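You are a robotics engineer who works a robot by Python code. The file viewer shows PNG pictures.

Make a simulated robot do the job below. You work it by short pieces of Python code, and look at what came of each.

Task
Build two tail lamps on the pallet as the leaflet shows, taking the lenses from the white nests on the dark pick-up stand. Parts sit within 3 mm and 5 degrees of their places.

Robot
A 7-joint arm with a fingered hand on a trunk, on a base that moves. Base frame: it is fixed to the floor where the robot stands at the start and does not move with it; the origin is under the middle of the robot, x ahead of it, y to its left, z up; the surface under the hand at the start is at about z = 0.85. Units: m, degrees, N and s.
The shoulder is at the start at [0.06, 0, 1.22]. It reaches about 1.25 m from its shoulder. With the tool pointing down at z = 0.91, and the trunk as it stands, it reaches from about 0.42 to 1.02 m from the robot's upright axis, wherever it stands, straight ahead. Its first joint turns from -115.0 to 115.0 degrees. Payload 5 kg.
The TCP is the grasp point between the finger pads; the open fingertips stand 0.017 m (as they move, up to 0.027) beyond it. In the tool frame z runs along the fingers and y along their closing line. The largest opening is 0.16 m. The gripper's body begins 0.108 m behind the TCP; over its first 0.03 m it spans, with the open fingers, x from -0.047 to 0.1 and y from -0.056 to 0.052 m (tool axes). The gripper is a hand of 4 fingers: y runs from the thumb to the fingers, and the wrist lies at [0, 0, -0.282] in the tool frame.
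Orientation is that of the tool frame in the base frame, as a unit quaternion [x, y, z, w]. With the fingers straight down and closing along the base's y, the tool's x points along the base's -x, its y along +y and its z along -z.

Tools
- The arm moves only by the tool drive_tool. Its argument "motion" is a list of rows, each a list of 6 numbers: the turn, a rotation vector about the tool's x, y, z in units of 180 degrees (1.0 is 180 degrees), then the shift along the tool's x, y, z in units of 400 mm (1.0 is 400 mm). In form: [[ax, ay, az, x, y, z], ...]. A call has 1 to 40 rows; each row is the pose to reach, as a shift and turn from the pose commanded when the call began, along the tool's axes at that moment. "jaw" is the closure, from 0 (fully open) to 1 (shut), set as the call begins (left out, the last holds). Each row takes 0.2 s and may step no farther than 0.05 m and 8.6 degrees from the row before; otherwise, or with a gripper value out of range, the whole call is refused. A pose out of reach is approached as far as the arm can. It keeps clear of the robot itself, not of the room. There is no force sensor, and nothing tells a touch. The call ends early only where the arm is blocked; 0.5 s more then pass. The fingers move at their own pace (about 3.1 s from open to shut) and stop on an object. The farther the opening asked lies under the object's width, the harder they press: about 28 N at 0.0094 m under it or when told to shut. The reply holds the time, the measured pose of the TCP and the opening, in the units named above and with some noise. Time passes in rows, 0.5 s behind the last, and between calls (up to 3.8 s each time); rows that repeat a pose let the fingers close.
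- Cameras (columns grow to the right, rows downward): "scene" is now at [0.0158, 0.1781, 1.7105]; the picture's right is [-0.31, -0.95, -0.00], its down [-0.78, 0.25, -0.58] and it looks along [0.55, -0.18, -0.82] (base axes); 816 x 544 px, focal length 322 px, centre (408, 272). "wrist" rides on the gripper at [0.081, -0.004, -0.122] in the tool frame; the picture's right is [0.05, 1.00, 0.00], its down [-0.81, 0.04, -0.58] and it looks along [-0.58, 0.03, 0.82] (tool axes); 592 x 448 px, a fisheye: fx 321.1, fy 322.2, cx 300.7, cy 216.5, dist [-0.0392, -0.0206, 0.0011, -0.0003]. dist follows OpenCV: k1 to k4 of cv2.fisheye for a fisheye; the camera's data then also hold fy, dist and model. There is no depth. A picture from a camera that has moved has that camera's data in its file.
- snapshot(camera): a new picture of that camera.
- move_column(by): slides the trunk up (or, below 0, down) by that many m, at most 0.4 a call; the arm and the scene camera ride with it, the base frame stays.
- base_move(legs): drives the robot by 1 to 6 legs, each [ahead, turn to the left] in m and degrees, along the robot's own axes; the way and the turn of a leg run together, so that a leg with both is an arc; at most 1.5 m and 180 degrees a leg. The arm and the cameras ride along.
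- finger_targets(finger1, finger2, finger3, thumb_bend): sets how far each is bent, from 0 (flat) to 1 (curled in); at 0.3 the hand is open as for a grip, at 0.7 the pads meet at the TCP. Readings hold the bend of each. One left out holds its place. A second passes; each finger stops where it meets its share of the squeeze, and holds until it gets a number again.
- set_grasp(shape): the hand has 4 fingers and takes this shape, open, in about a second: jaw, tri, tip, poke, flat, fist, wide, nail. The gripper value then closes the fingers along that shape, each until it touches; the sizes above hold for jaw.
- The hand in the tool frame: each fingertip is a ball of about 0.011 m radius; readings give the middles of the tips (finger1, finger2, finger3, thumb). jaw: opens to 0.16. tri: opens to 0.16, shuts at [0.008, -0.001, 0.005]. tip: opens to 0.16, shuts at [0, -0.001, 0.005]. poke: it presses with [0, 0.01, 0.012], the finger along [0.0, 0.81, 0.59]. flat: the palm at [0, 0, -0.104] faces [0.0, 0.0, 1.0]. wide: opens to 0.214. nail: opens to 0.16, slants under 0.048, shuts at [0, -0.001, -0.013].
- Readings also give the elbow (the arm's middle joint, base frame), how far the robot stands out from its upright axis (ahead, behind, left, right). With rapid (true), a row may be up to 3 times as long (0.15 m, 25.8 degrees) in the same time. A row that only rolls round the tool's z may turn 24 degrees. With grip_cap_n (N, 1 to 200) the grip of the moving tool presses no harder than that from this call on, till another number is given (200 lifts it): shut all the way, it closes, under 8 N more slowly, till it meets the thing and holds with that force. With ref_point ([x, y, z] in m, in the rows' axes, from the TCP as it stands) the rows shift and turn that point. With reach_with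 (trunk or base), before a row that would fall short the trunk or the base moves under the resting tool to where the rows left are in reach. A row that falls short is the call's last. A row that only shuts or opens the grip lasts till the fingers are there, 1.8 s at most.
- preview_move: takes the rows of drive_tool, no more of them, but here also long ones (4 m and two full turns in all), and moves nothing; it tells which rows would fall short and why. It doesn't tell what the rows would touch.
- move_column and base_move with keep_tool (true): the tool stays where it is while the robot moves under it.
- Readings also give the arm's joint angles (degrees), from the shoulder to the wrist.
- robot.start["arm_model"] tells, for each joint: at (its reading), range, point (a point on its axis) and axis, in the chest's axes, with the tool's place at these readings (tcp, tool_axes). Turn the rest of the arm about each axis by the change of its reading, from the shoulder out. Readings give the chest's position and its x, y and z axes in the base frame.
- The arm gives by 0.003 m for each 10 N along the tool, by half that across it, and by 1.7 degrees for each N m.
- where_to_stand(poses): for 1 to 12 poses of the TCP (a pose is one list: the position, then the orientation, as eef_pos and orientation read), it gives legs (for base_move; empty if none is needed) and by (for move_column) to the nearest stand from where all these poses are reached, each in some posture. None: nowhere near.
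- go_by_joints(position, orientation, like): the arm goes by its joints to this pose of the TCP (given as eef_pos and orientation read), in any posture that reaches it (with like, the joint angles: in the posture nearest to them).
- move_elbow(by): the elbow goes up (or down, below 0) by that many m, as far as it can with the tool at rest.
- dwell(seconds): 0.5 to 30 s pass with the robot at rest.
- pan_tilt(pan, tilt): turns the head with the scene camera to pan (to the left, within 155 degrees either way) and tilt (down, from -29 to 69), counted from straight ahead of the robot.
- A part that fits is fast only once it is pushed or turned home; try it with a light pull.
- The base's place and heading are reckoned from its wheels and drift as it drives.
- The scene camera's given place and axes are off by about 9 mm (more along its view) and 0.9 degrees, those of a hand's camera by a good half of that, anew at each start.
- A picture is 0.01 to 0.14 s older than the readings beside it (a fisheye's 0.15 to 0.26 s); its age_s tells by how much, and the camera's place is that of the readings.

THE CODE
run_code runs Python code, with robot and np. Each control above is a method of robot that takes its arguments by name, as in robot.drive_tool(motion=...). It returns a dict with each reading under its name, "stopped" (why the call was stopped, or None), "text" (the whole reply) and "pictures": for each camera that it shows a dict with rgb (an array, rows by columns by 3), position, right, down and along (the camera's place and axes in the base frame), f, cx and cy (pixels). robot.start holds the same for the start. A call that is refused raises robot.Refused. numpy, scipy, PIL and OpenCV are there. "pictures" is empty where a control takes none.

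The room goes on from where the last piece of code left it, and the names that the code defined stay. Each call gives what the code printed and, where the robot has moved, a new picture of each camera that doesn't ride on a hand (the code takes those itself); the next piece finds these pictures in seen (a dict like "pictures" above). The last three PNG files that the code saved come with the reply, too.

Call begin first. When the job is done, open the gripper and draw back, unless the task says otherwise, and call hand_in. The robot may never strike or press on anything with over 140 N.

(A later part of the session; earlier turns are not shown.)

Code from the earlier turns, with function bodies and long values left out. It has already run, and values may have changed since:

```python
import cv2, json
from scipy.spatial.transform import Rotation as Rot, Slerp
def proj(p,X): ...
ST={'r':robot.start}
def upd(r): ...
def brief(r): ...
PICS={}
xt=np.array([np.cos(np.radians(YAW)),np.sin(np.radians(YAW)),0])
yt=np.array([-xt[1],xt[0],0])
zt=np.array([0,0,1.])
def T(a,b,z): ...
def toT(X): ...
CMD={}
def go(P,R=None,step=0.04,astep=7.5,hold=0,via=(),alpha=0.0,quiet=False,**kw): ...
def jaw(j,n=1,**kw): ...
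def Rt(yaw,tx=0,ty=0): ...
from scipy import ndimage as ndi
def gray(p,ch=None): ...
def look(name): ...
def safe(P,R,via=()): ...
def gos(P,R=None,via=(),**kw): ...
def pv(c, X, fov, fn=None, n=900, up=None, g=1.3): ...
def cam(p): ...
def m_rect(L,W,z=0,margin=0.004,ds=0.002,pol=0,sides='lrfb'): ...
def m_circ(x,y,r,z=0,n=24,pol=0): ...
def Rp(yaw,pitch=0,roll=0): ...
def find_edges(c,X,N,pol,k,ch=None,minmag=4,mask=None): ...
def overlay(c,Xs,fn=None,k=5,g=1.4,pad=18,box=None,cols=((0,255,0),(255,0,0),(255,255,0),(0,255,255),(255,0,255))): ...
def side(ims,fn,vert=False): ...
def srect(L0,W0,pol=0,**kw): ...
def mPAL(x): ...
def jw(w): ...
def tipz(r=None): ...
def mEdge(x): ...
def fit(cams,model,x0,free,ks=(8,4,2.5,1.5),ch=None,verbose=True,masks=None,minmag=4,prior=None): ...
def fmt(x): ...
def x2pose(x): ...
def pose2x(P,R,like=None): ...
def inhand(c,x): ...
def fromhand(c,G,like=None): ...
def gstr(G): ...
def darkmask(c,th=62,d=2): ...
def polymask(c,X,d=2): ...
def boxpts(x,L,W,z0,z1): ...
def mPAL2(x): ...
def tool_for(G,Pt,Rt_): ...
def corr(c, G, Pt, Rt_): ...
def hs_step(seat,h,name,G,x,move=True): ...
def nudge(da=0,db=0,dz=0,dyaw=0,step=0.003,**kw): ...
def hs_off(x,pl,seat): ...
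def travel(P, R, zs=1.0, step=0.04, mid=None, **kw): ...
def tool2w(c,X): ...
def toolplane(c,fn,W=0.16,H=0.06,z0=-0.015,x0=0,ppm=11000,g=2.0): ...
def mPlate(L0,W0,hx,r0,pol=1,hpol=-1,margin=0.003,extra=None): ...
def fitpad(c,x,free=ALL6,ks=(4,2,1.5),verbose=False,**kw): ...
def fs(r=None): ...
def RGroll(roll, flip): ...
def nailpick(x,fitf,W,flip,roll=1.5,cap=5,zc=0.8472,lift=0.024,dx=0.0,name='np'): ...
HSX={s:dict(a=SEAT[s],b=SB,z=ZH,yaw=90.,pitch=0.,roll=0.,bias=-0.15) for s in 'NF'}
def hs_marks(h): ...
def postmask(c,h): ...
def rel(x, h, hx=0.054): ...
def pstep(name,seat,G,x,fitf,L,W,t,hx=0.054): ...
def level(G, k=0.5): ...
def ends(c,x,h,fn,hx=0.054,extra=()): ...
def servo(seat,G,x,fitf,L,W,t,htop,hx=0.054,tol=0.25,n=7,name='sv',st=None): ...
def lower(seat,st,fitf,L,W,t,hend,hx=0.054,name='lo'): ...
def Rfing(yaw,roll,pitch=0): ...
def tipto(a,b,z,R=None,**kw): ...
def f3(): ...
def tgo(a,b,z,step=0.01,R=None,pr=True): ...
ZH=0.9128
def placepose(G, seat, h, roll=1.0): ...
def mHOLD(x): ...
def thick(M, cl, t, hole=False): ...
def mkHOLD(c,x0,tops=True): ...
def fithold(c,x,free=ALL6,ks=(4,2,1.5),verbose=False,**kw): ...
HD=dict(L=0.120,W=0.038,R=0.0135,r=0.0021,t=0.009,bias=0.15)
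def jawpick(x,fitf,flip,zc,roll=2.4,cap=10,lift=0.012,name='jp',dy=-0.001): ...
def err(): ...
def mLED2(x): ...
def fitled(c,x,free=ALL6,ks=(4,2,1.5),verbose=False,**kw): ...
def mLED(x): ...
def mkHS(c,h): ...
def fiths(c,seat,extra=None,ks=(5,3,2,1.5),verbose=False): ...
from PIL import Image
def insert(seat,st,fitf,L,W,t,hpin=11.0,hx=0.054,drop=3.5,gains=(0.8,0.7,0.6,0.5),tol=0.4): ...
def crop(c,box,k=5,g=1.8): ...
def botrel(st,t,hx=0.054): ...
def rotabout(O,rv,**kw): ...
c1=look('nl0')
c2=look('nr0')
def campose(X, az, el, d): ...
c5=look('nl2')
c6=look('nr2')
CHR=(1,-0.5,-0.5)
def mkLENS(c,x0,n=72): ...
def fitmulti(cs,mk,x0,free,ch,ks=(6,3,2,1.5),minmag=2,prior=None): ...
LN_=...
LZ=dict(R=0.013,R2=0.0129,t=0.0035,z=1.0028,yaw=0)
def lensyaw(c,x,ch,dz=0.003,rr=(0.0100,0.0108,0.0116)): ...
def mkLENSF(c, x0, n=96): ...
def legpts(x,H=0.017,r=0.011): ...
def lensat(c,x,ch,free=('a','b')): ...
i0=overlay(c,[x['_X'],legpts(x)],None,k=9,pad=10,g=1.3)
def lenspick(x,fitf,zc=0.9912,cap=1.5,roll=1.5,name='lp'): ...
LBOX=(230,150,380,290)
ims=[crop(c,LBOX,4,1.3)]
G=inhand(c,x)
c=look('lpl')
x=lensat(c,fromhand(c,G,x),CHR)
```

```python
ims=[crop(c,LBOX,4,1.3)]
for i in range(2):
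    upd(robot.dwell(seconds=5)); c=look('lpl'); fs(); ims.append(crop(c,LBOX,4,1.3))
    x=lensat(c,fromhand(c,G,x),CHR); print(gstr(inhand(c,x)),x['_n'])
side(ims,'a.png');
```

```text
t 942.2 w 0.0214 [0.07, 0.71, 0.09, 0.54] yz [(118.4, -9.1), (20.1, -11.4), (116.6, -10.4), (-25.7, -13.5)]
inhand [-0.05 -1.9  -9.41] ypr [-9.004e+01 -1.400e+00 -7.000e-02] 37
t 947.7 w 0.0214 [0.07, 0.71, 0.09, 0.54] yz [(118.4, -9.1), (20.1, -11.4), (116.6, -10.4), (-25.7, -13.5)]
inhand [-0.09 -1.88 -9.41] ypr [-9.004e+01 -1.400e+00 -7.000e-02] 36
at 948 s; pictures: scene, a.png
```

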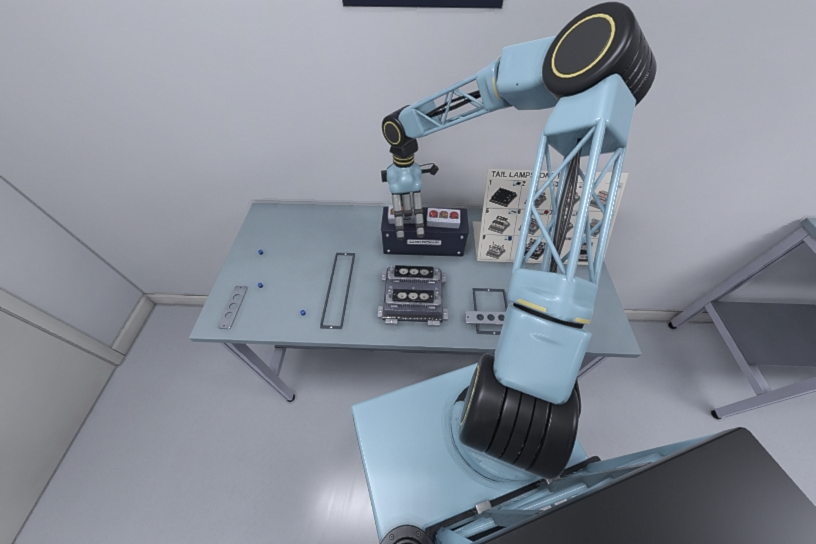

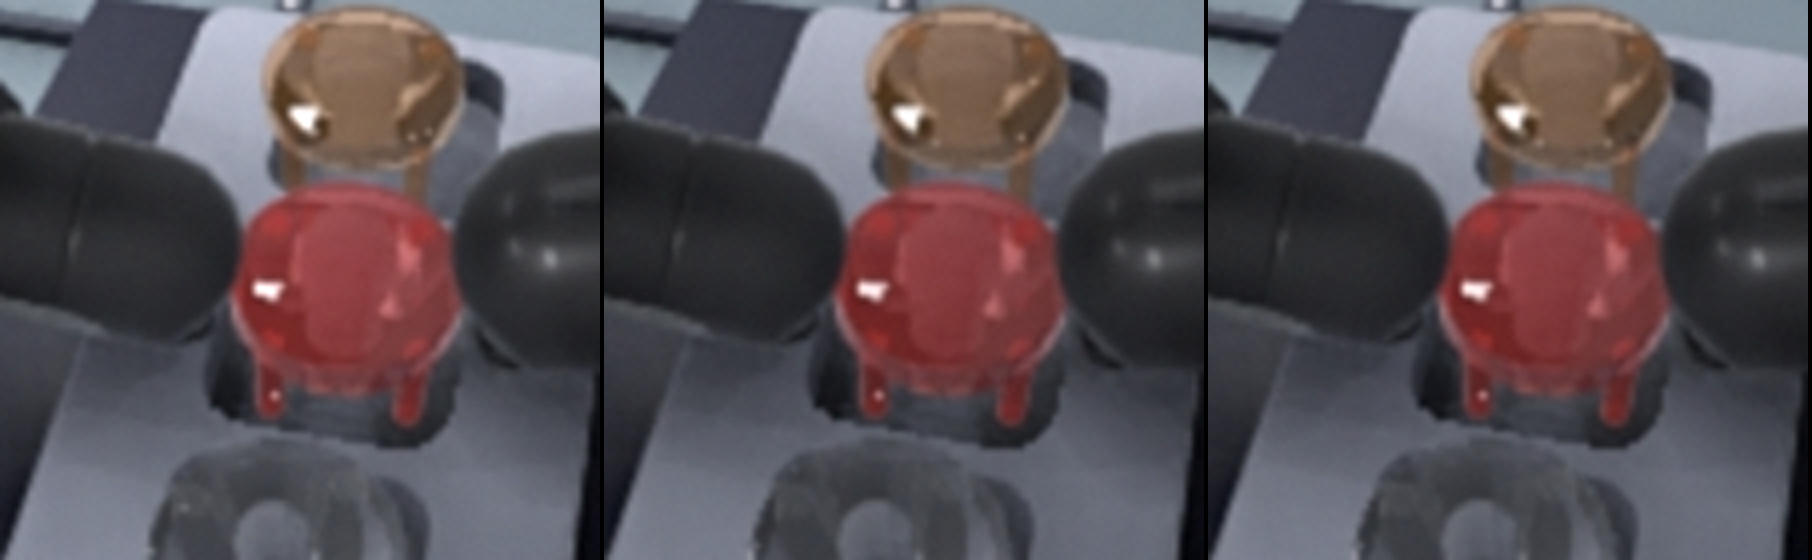

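```python
LEG=dict(lr=0.0112,lw=0.0014,H=0.017)
def mkLENSL(c,x0,n=96):
    P,R=x2pose(x0); cl=R.inv().apply(c['position']-P); v=np.array([cl[0],cl[1],0]); v/=np.linalg.norm(v); w=np.cross([0,0,1],v)
    C=m_circ(0,0,1,0,n,1); C=C[(C[:,3:6]@v)<-0.35]
    ths=[t for t in np.radians([45,135,225,315]) if np.cos(t)*v[0]+np.sin(t)*v[1]>0.3]
    def f(x):
        M=C.copy(); M[:,:2]*=x['R']; out=[M]
        for t in ths:
            o=np.array([np.cos(t),np.sin(t),0])*x['lr']
            for s in(1,-1): out.append(np.array([[*(o+s*x['lw']*w+[0,0,z]),*(s*w),1] for z in np.arange(-0.0115,-0.0166,-0.001)]))
            out.append(np.array([[*(o+x['lw']*(np.cos(q)*v+np.sin(q)*w)+[0,0,-x['H']]),*(np.cos(q)*v+np.sin(q)*w),1] for q in np.radians([-45,-30,-15,0,15,30,45])]))
        return np.vstack(out)
    return f
cD=PICS['lpd']; xD=lensat(cD,dict(LZ,a=0.7074,b=0.2117,yaw=11.7,**LEG),CHR)
xD=fitmulti([cD],mkLENSL,xD,['a','b','lr','lw','H','yaw'],CHR,ks=(3,2,1.5)); print(fmt(xD))
i0=overlay(cD,[xD['_X']],None,k=7,pad=12,g=1.3)
x.update(LEG); x.update({k:xD[k] for k in LEG}); LEG={k:xD[k] for k in LEG}
G=(np.array([-0.0005,-0.0019,-0.0088]),G[1])
go(CMD['P']+0.02*zt,step=0.004)
def holepose(G,seat,k,h):
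    return tool_for(G,T(HSX[seat]['a'],0.1745+k*0.032,ZH+0.0137+h),Rp(0))
P,R=holepose(G,'N',1,0.026); print(toT(R.apply([0,1,0])))
travel(P,R,1.03,step=0.015)
c=look('l1h'); fs()
x=fitmulti([c],mkLENSL,fromhand(c,G,x),['a','b','pitch','roll','yaw'],CHR,ks=(4,2,1.5)); print(fmt(x),gstr(inhand(c,x)))
side([i0,overlay(c,[x['_X']],None,k=5,pad=70,g=1.6)],'a.png');
```

```text
pitch=0.00 roll=0.00 bias=0.00 R=13.00 R2=12.90 t=3.50 z=1002.80 yaw=9.49 a=709.32 b=213.74 lr=11.14 lw=1.51 H=15.29 | inl 70/75 rms 0.20
[-9.99701514e-01 -7.75179484e-04  2.44188809e-02]
t 955.1 w 0.0214 [0.07, 0.71, 0.09, 0.54] yz [(118.4, -9.1), (20.1, -11.4), (116.6, -10.4), (-25.0, -14.1)]
pitch=3.35 roll=2.30 bias=0.00 R=13.00 R2=12.90 t=3.50 z=951.79 yaw=3.23 a=437.44 b=206.25 lr=11.14 lw=1.51 H=15.29 | inl 50/73 rms 0.20 inhand [-0.25 -2.36 -8.81] ypr [-86.86   1.89   2.15]
at 955 s; pictures: scene, a.png
```

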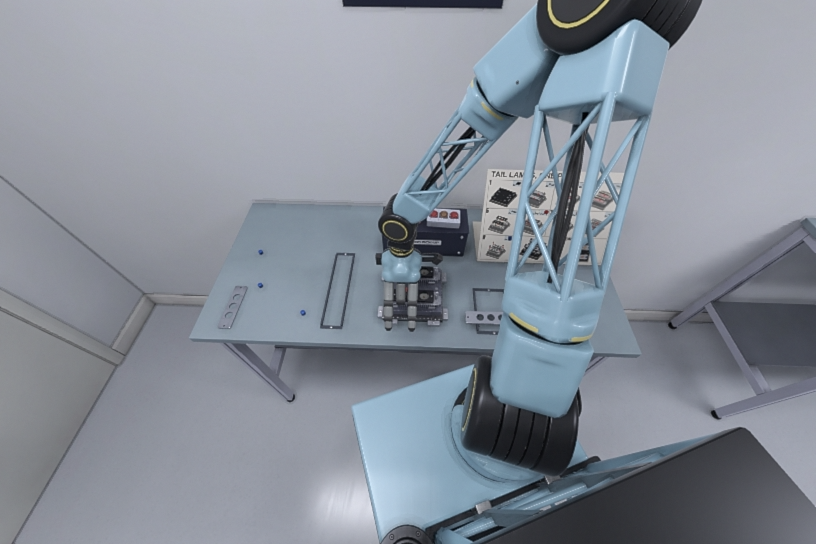

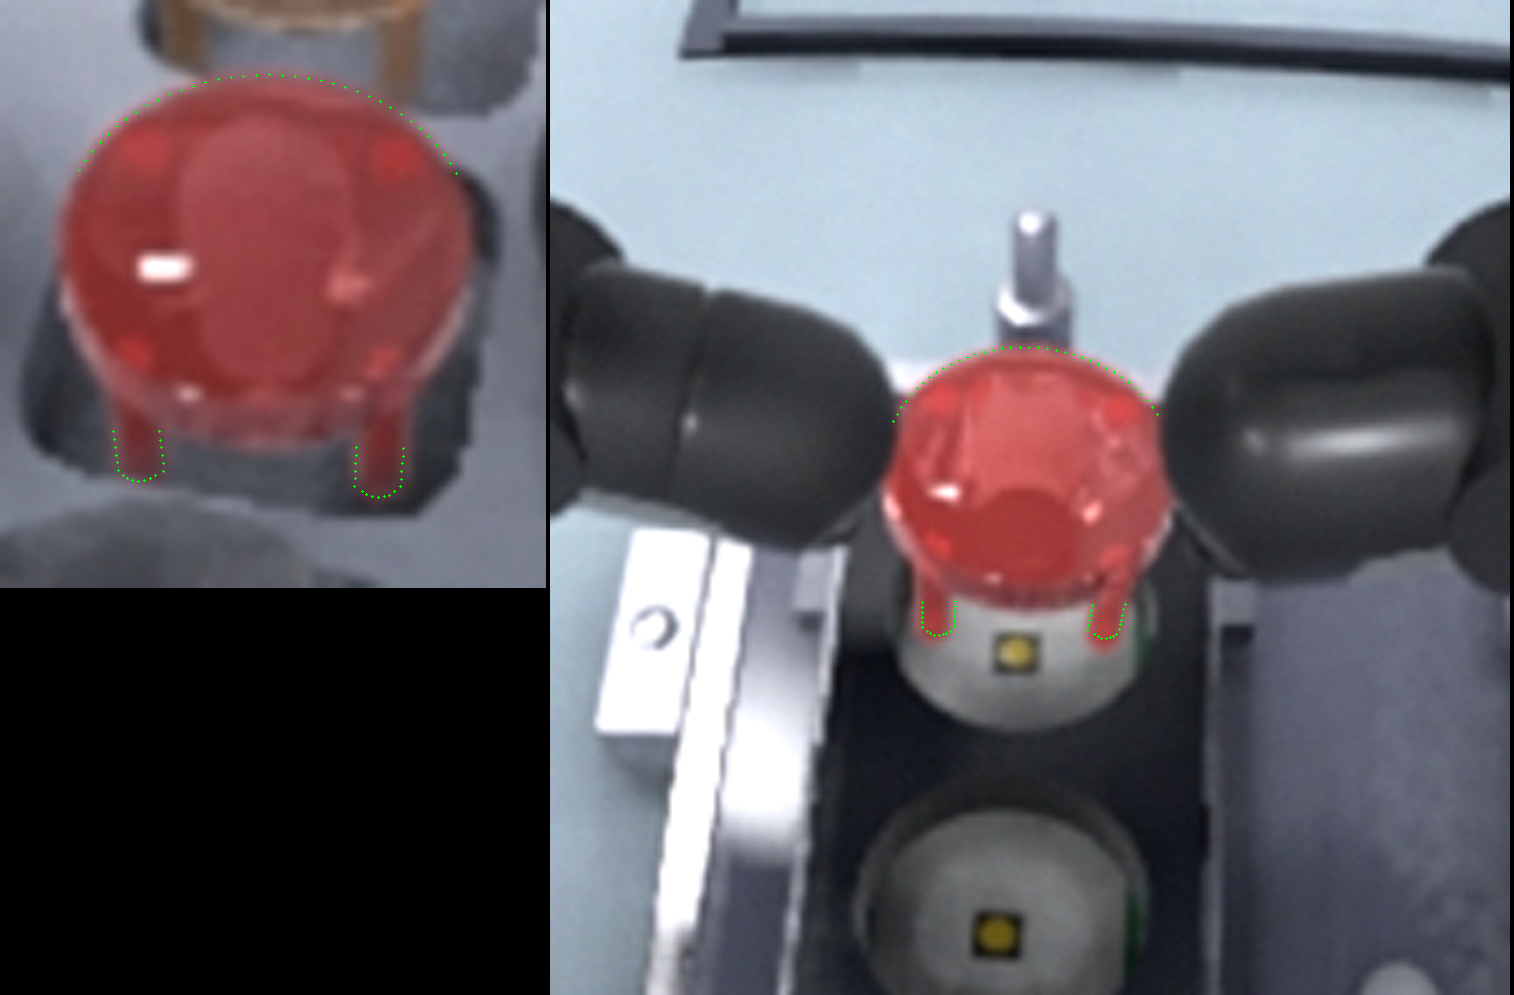

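```python
LEG.update(H=0.017,lr=0.0112,lw=0.0015); x.update(LEG)
def fingermask(c,d=3):
    m=np.zeros(c['rgb'].shape[:2],bool); f=np.array(c['fingertips'])
    for i,dirv,r in ((1,np.array([0,0.9,-0.45]),0.012),(3,np.array([0,-0.9,-0.45]),0.014)):
        S=np.random.RandomState(0).normal(size=(200,3)); S=S/np.linalg.norm(S,axis=1,keepdims=True)*r
        m|=polymask(c,c['toolP']+c['toolR'].apply(np.vstack([f[i]+S,f[i]+0.03*dirv+S*1.15])),d)
    return m
def lensmask(c,x,d=2):
    P,R=x2pose(x); m=polymask(c,P+R.apply(np.vstack([m_circ(0,0,0.013,z,24)[:,:3] for z in(0,-0.005)])),d)
    for t in np.radians([45,135,225,315]): m|=polymask(c,P+R.apply(np.vstack([m_circ(0.0112*np.cos(t),0.0112*np.sin(t),0.0015,z,8)[:,:3] for z in(0,-0.017)])),d)
    return m
PLACED={'N':[],'F':[]}
def fitK(c,seat,mk):
    k=dict(HD,a=HSX[seat]['a'],b=0.1745,z=ZH+0.0137,yaw=90.05)
    for j in PLACED[seat]: mk=mk|lensmask(c,dict(a=k['a'],b=0.1745+0.032*j,z=ZH+0.0207,yaw=0),3)
    return fithold(c,k,['a','b','z','yaw'],ks=(6,3,2,1.5),masks=[mk],prior=dict(z=(k['z'],0.0005),yaw=(90.05,0.15)))
def lstep(name,seat,j,G,x,fitl):
    c=look(name); x=fitl(c,fromhand(c,G,x)); G=inhand(c,x)
    k=fitK(c,seat,lensmask(c,x)|fingermask(c)); Pk,Rk=x2pose(k); hole=Pk+Rk.apply([0.032*j,0,0])
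    P,R=x2pose(x); d=np.array([toT(P-hole),toT(P+R.apply([0,0,-0.017])-hole)])*1000
    print('top',d[0].round(2),'tips',d[1].round(2),'ypr',np.round([x['yaw'],x['pitch'],x['roll']],1),'hand',(G[0]*1000).round(2),x['_n'],k['_n'],'w',ST['r']['width'],'K',np.round([k['a']*1e3,k['b']*1e3,k['z']*1e3,k['yaw']],1))
    return c,G,x,k,d
def fitred(c,x,ch=CHR): return fitmulti([c],mkLENSL,x,['a','b','pitch','roll','yaw'],ch,ks=(4,2,1.5),prior=dict(pitch=(x['pitch'],1.0),roll=(x['roll'],0.7),yaw=(x['yaw'],1.0)))
def lshow(st,j,k=6):
    c,G,x,K,d=st; P,R=x2pose(x); Pk,Rk=x2pose(K)
    tips=np.vstack([P+R.apply(m_circ(0.0112*np.cos(t),0.0112*np.sin(t),0.0015,-0.017,10)[:,:3]) for t in np.radians([45,135,225,315])]); tips[:,2]=np.minimum(tips[:,2],K['z'])
    hole=Pk+Rk.apply(m_circ(0.032*j,0,0.0136,0,60)[:,:3]); b=(245,130,365,285)
    return side([crop(c,b,k,1.7),overlay(c,[x['_X'],K['_X'],tips,hole],None,k=k,box=b,g=1.7)],None)
st=lstep('l1','N',1,G,x,fitred)
d=st[4]; nudge(-0.8*d[1,0],-0.8*d[1,1],2.5-d[1,2]); st=lstep('l1','N',1,st[1],st[2],fitred)
Image.fromarray(lshow(st,1)).save('a.png')
```

```text
top [ 0.66 -0.03 25.26] tips [0.15 0.68 8.29] ypr [0.2 1.7 2.4] hand [-0.25 -2.15 -8.81] 63 174 w 0.0214 K [436.3 174.2 926.5  89.5]
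top [ 0.69 -0.56 20.27] tips [ 0.07 -0.3   3.29] ypr [0.1 2.1 0.9] hand [-0.6  -2.16 -8.81] 69 169 w 0.0214 K [436.2 174.3 926.1  89.6]
at 957 s; pictures: scene, a.png
```

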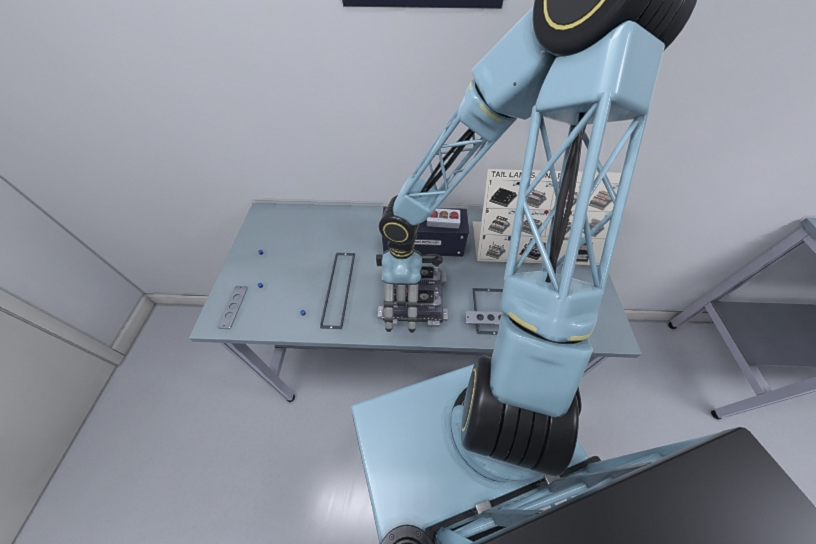

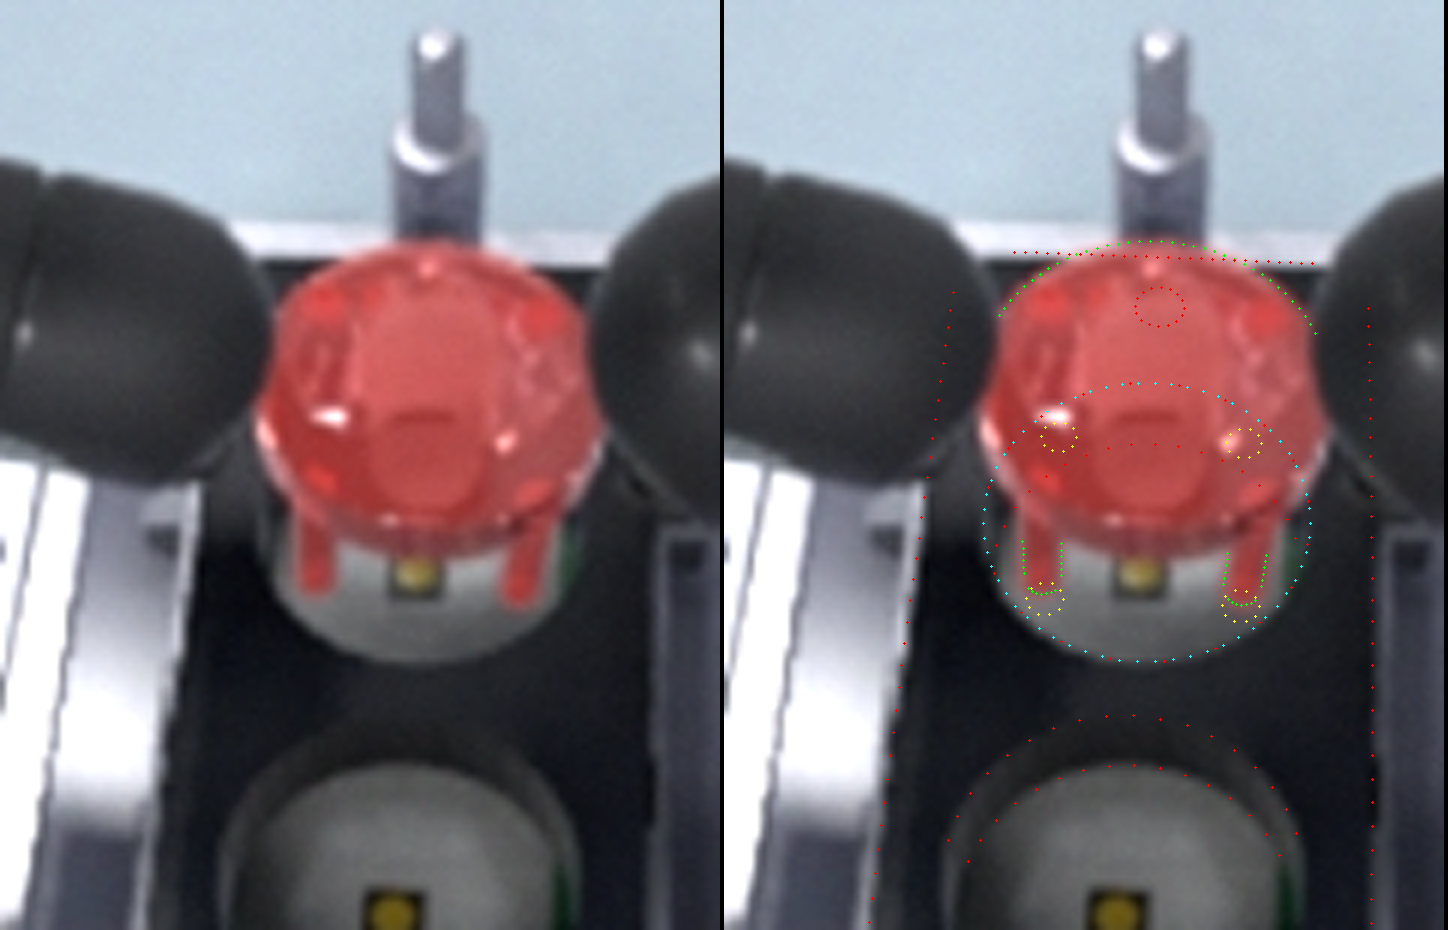

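```python
def lenslower(name,seat,j,st,fitl,hend=7.6,steps=(5.5,4,4,3)):
    G0=st[1]
    for s in steps:
        d=st[4]; m=(d[0]+d[1])/2 if d[1,2]<0 else d[1]
        if d[0,2]<hend+0.6: break
        nudge(-0.6*m[0],-0.6*m[1],-min(s,d[0,2]-hend),step=0.002); st=lstep(name,seat,j,st[1],st[2],fitl)
        if np.linalg.norm(st[1][0]-G0[0])>0.0012 or np.degrees((st[1][1]*G0[1].inv()).magnitude())>4: print('GUARD'); break
    return st
st=lenslower('l1','N',1,st,fitred); print(err())
Image.fromarray(lshow(st,1)).save('a.png')
```

```text
top [-0.13 -0.49 14.88] tips [-0.75 -0.33 -2.11] ypr [0.2 2.1 0.6] hand [-0.75 -2.19 -8.81] 65 184 w 0.0214 K [436.8 175.  926.7  89.7]
top [-0.65  2.03 12.02] tips [-1.17  0.57 -4.91] ypr [-0.1  1.7 -4.9] hand [-2.39 -1.86 -8.8 ] 54 160 w 0.0217 K [436.8 174.4 926.   89.6]
GUARD
[ 0.5 -0.8  1.4]
at 960 s; pictures: scene, a.png
```

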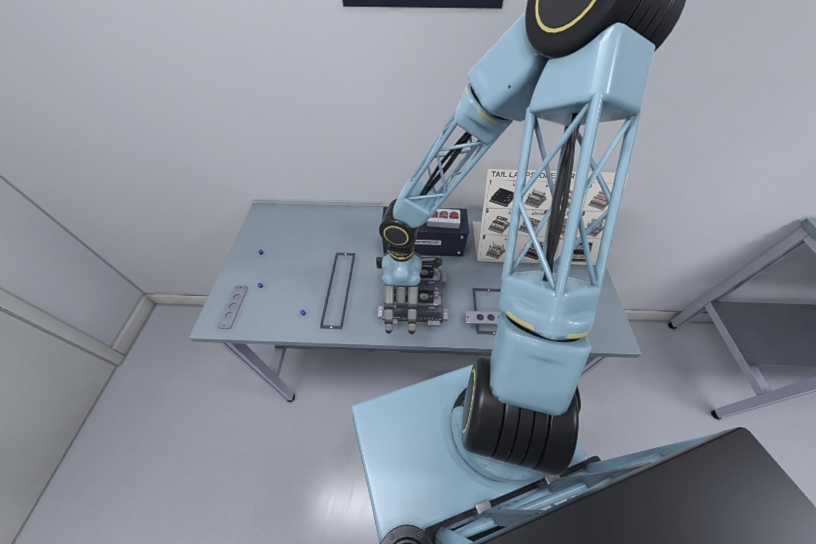

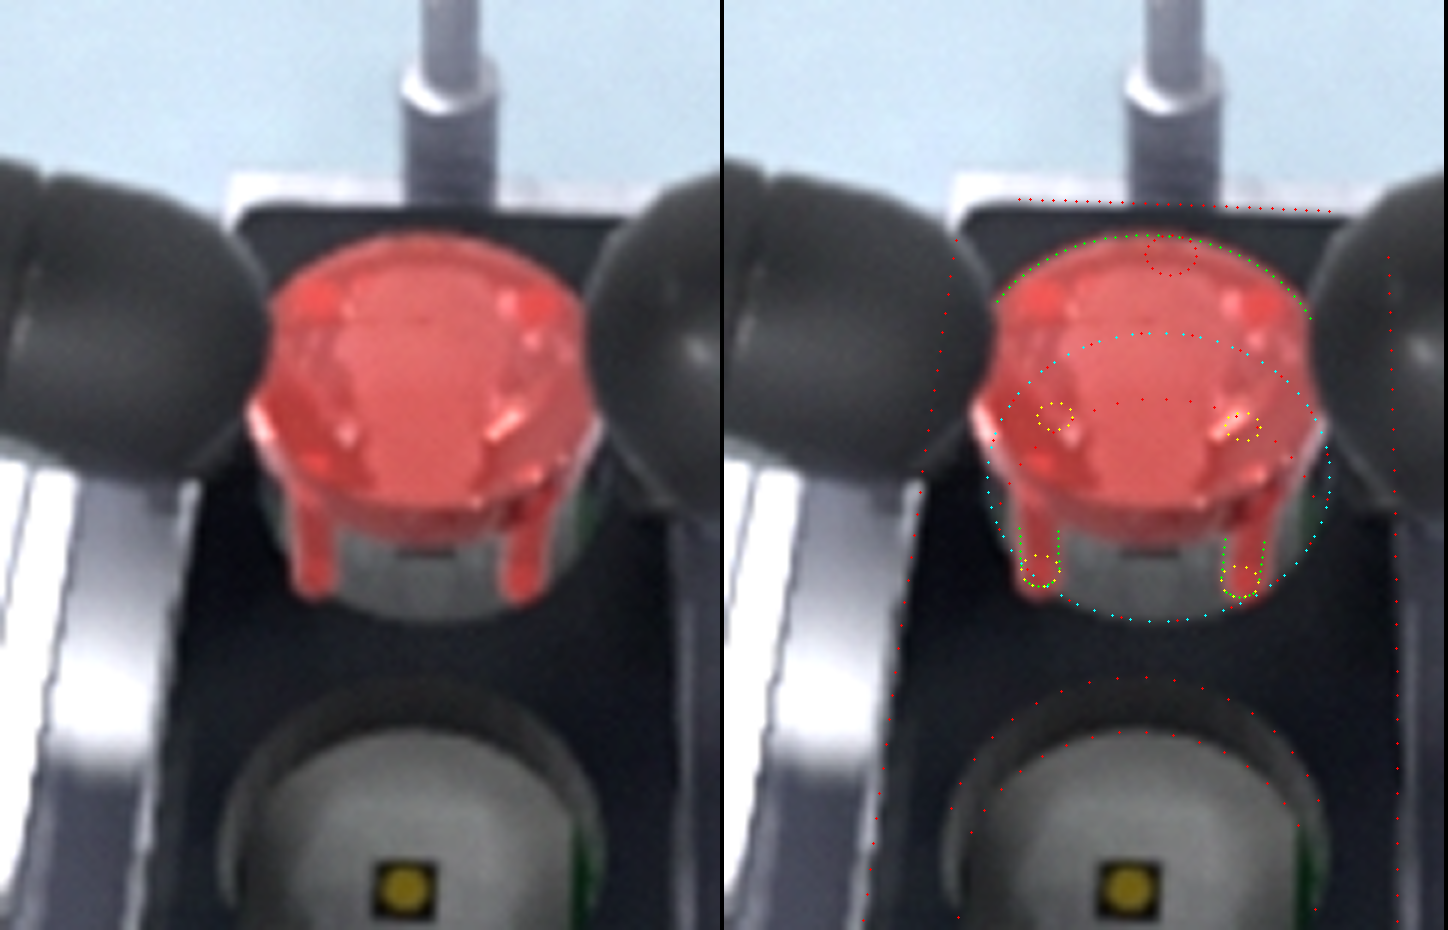

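```python
nudge(0.5,0.3,7,step=0.002)
def fitredfree(c,x,ch=CHR):
    best=None
    for r in (0,-5,-10,5):
        y=fitmulti([c],mkLENSL,dict(x,roll=x['roll']+r),['a','b','z','pitch','roll','yaw'],ch,ks=(5,3,2,1.5),prior=dict(z=(x['z'],0.0007),yaw=(x['yaw'],2.0)))
        print('  try',r,y['_n'],round(y['_rms'],2),np.round([y['yaw'],y['pitch'],y['roll']],1),(inhand(c,y)[0]*1000).round(2))
        if best is None or y['_n']-20*y['_rms']>best['_n']-20*best['_rms']: best=y
    return best
st=lstep('l1','N',1,st[1],st[2],fitredfree)
Image.fromarray(lshow(st,1)).save('a.png')
```

```text
try 0 72 0.21 [0.8 1.8 9.8] [  3.24  -2.   -11.88]
  try -5 69 0.23 [ 1.   1.9 -1.6] [-0.83 -2.01 -9.17]
  try -10 71 0.24 [ 0.9  1.9 -1.5] [-0.81 -2.   -9.19]
  try 5 72 0.25 [ 0.9  1.9 -1.5] [-0.81 -2.   -9.19]
top [ 0.62 -3.7  21.15] tips [ 0.04 -0.83  4.41] ypr [0.8 1.8 9.8] hand [  3.24  -2.   -11.88] 72 163 w 0.0214 K [436.6 174.1 926.   89.7]
at 961 s; pictures: scene, a.png
```

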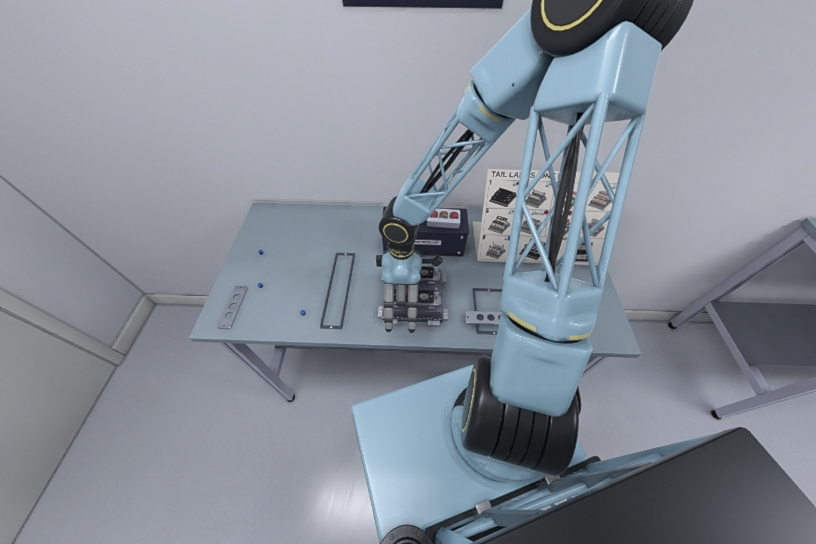

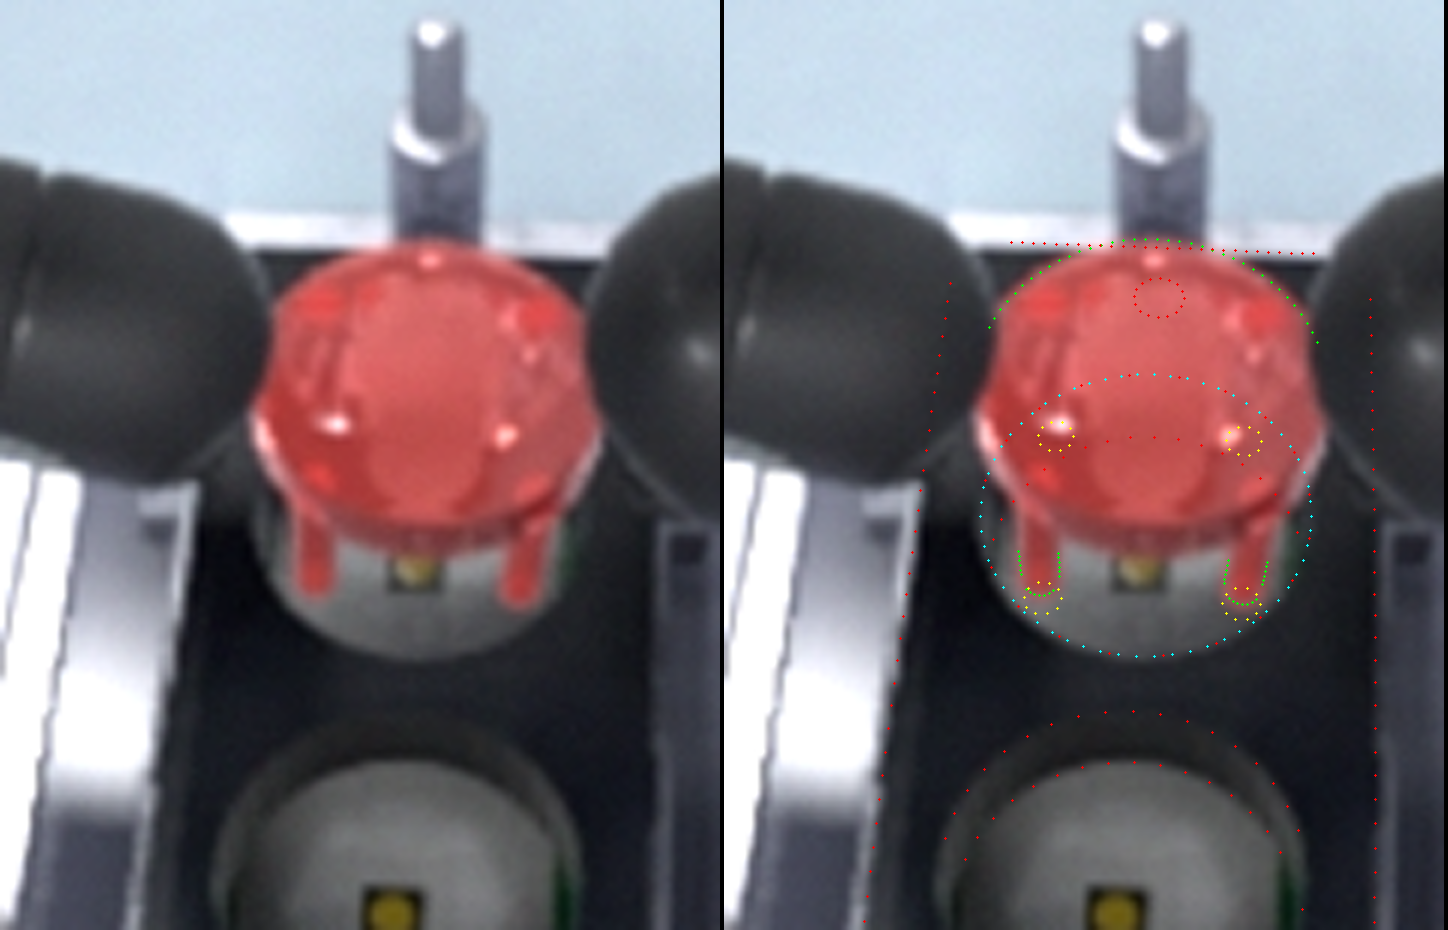

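```python
LZ.update(R=0.01275,z=1.0048); LEG.update(lr=0.0110,lw=0.00147,H=0.0167)
G0L=(np.array([0.0006,-0.002,-0.0110]),RGroll(1.5,0)*Rot.from_euler('z',-90,degrees=True))
print(gstr(G0L))
def fitred(c,x,ch=CHR):
    x0=fromhand(c,G0L,x)
    return fitmulti([c],mkLENSL,dict(x,z=x0['z']),['a','b','pitch','roll','yaw'],ch,ks=(4,2,1.5),prior=dict(pitch=(x0['pitch'],2.0),roll=(x0['roll'],1.5),yaw=(x0['yaw'],2.0)))
x=dict(st[2]); x.update(LZ); x.update(LEG)
st=lstep('l1','N',1,G0L,x,fitred)
for i in range(3):
    d=st[4]
    if i and np.abs(d[1,:2]).max()<0.35 and d[1,2]<2.2: break
    nudge(-0.8*d[1,0],-0.8*d[1,1],0.85*(1.3-d[1,2])); st=lstep('l1','N',1,st[1],st[2],fitred)
Image.fromarray(lshow(st,1)).save('a.png')
```

```text
inhand [  0.6  -2.  -11. ] ypr [-90.   -1.5   0. ]
top [ 0.56 -0.84 20.24] tips [-0.07 -1.39  3.26] ypr [ 0.5  2.1 -1.8] hand [  0.44  -2.03 -11.  ] 72 164 w 0.0214 K [436.6 174.  926.   89.7]
top [-0.38  0.15 19.09] tips [-0.82 -0.31  2.1 ] ypr [ 0.3  1.5 -1.5] hand [  0.49  -2.02 -11.  ] 67 148 w 0.0214 K [437.1 174.2 925.4  89.6]
top [ 0.07  0.3  18.37] tips [-0.31 -0.4   1.39] ypr [ 0.4  1.3 -2.4] hand [  0.32  -1.94 -11.  ] 71 156 w 0.0214 K [436.6 174.9 926.2  89.6]
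top [ 0.78  0.75 18.36] tips [0.35 0.21 1.38] ypr [ 0.5  1.5 -1.8] hand [  0.46  -1.96 -11.  ] 72 144 w 0.0214 K [436.7 174.9 925.7  89.5]
at 965 s; pictures: scene, a.png
```

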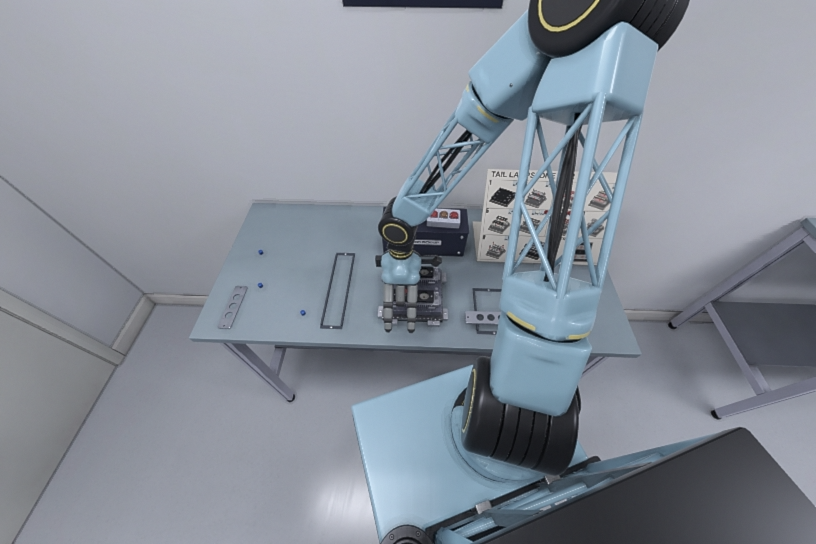

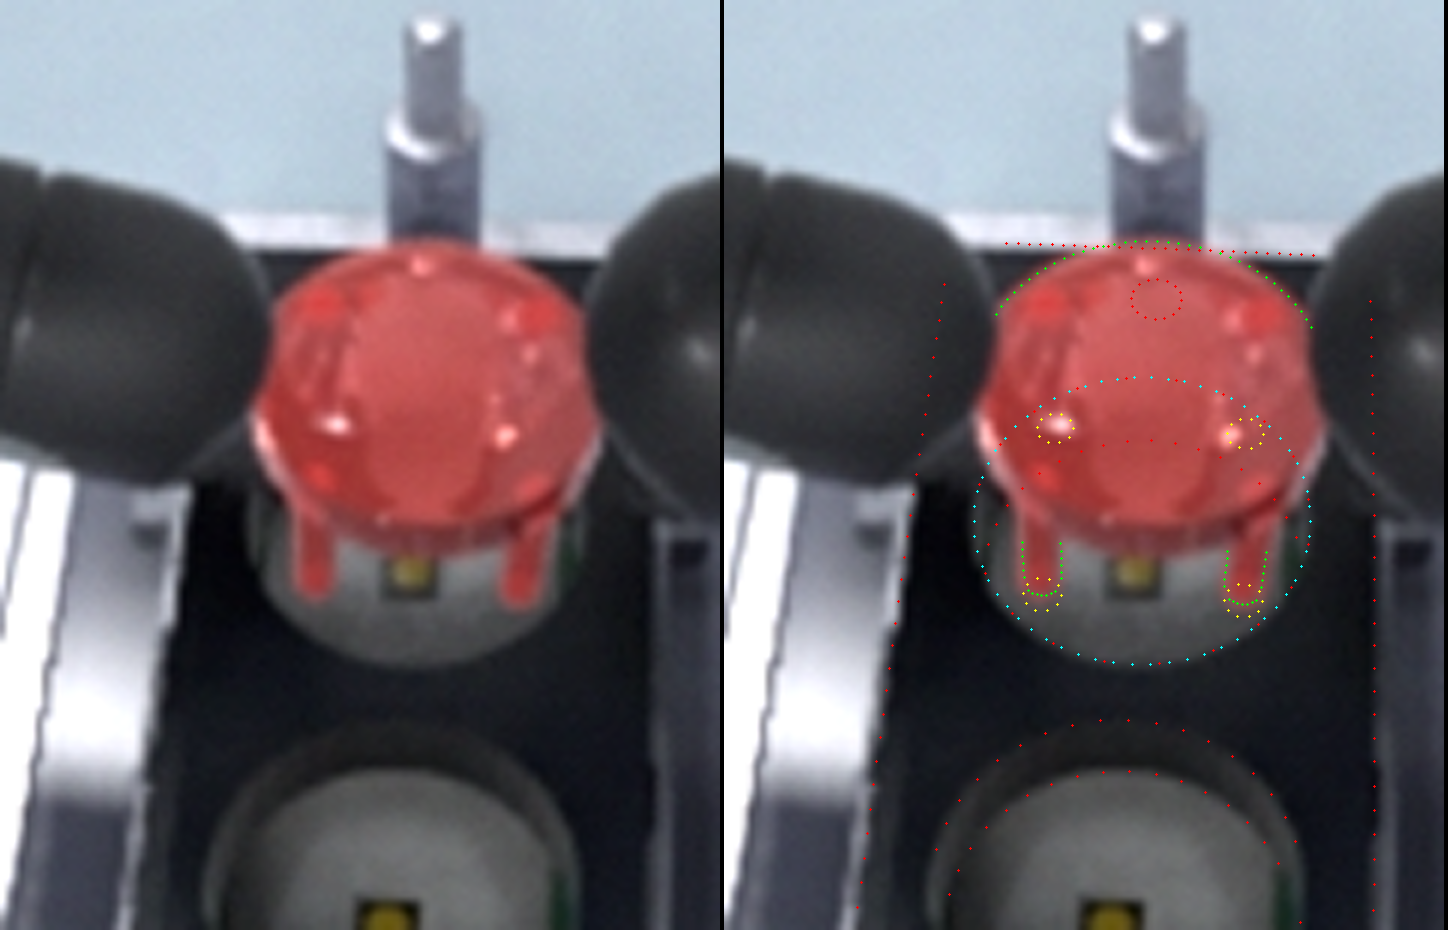

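```python
def mkARC(c,x0,n=96):
    P,R=x2pose(x0); cl=R.inv().apply(c['position']-P); v=np.array([cl[0],cl[1],0]); v/=np.linalg.norm(v)
    C=m_circ(0,0,x0['R'],0,n,1); C=C[(C[:,3:6]@v)<-0.4]; return lambda x:C
def fitarc(c,x,ch=CHR): return fitmulti([c],mkARC,x,['a','b'],ch,ks=(4,2,1.5))
def lenslower(name,seat,j,st,fitl,hend=7.6,steps=(3.5,3.5,3,2),bias=(0,0.1)):
    G0=st[1]
    for s in steps:
        d=st[4]; m=((d[0]+d[1])/2 if d[1,2]<-1 else d[1])[:2]-bias
        if d[0,2]<hend+0.6: break
        nudge(-0.6*m[0],-0.6*m[1],-min(s,d[0,2]-hend),step=0.002); st=lstep(name,seat,j,st[1],st[2],fitl)
        if np.linalg.norm(st[1][0]-G0[0])>0.0006: print('GUARD'); break
    return st
st=lenslower('l1','N',1,st,fitarc); print(err())
Image.fromarray(lshow(st,1)).save('a.png')
```

```text
top [ 0.92  0.9  15.79] tips [ 0.5   0.38 -1.2 ] ypr [ 0.5  1.4 -1.7] hand [  0.3   -1.97 -11.  ] 35 141 w 0.0214 K [436.5 174.5 925.6  89.6]
top [ 0.08  0.39 11.84] tips [-0.35 -0.12 -5.15] ypr [ 0.5  1.5 -1.7] hand [  0.33  -1.92 -11.  ] 35 162 w 0.0214 K [437.  174.  925.7  89.6]
top [ 0.58 -0.17  8.36] tips [ 0.13 -0.72 -8.62] ypr [ 0.5  1.5 -1.8] hand [  0.18  -1.97 -11.  ] 35 170 w 0.0214 K [436.5 175.2 925.8  89.7]
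top [0.53 0.52 8.48] tips [ 0.1  -0.02 -8.51] ypr [ 0.5  1.5 -1.8] hand [  0.4   -1.92 -11.  ] 35 160 w 0.0214 K [436.3 174.3 925.2  89.7]
[ 0.3 -0.9  1. ]
at 969 s; pictures: scene, a.png
```

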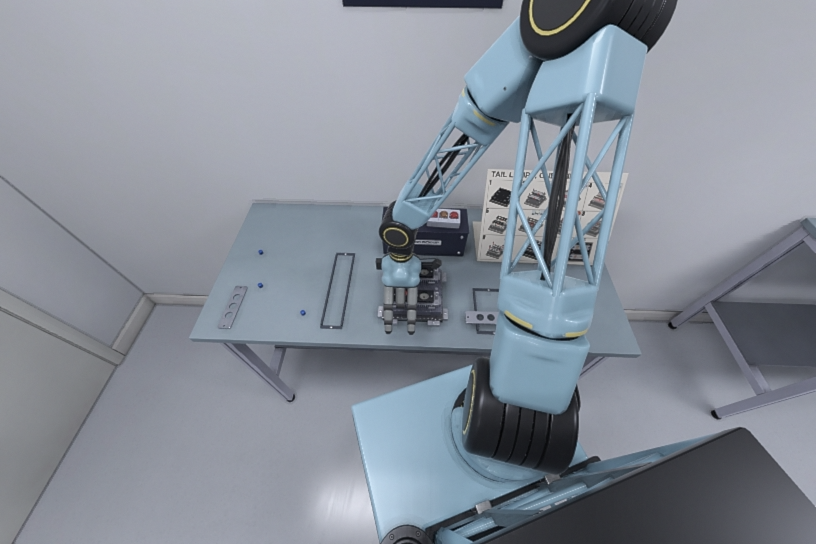

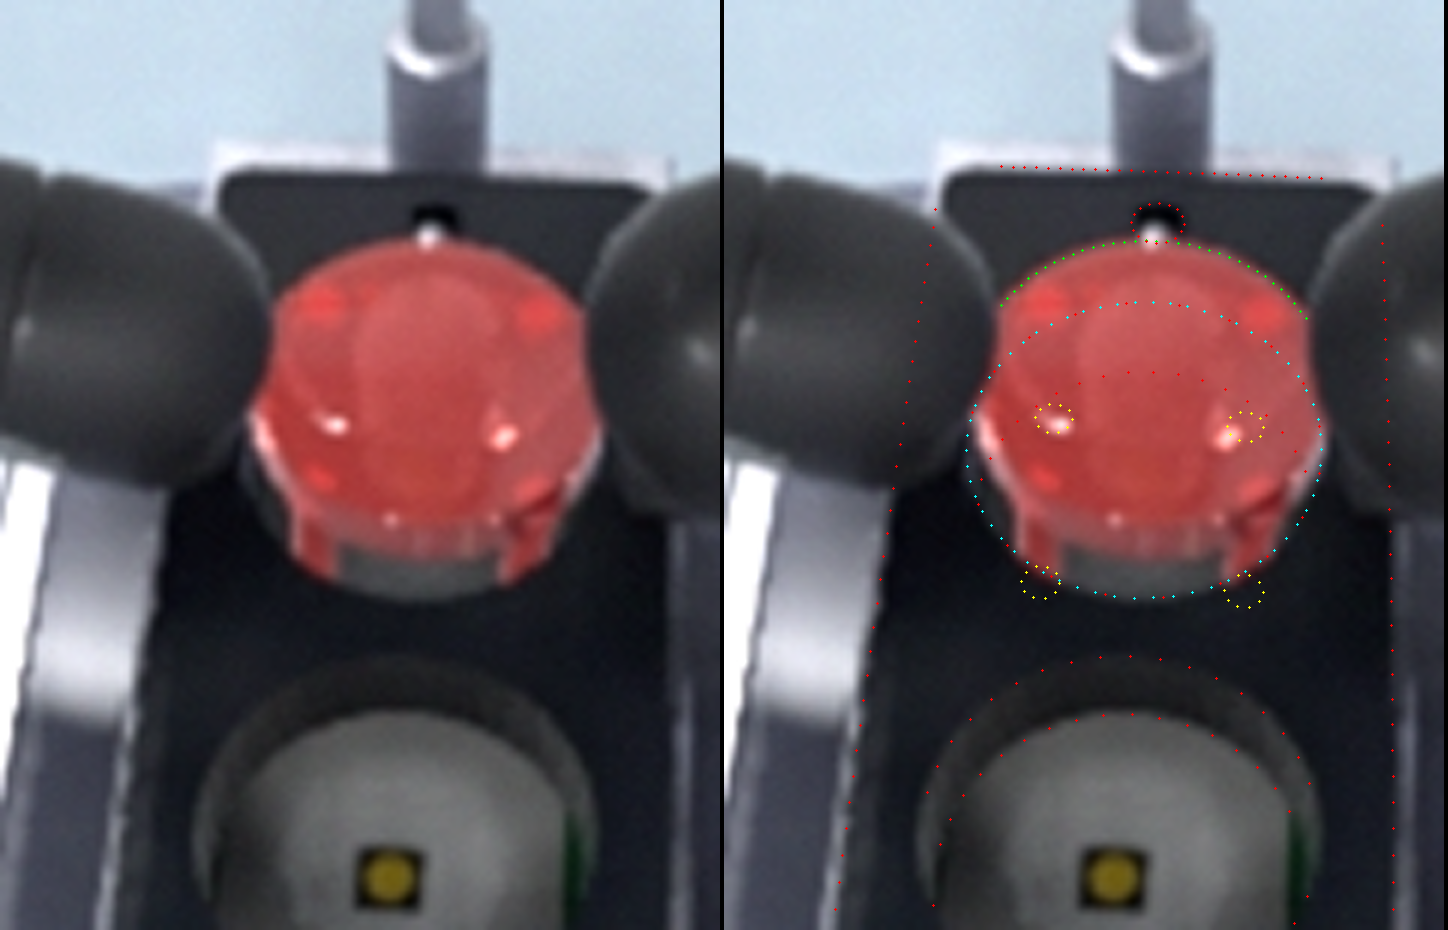

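```python
def lensrelease(seat,j,ch,name='lr'):
    nudge(0,0,0.7); jaw(jw(0.032),3); go(CMD['P']+0.012*zt,step=0.004); PLACED[seat].append(j)
    c=look(name); k=fitK(c,seat,fingermask(c)); Pk,Rk=x2pose(k); hole=toT(Pk+Rk.apply([0.032*j,0,0]))
    x=dict(LZ,**LEG); x.update(a=hole[0],b=hole[1],z=hole[2]+0.007,yaw=0,pitch=0,roll=0)
    if ch is not None:
        x=fitmulti([c],mkLENSF,x,['a','b'],ch,ks=(4,2,1.5)); print('seat offset (top assumed +7)',((np.array([x['a'],x['b']])-hole[:2])*1000).round(2),x['_n'],'yaw',lensyaw(c,x,ch))
    else: x['_X']=T(*hole)+np.array([0,0,0.007])+m_circ(0,0,0.01275,0,40)[:,:3]
    return c,x,k
c,x,k=lensrelease('N',1,CHR)
side([crop(c,(225,100,385,285),5,1.6),overlay(c,[x['_X'],k['_X']],None,k=5,box=(225,100,385,285),g=1.6)],'a.png');
```

```text
seat offset (top assumed +7) [ 0.52 -0.19] 54 yaw (np.float32(0.4), 10.7)
at 973 s; pictures: scene, a.png
```

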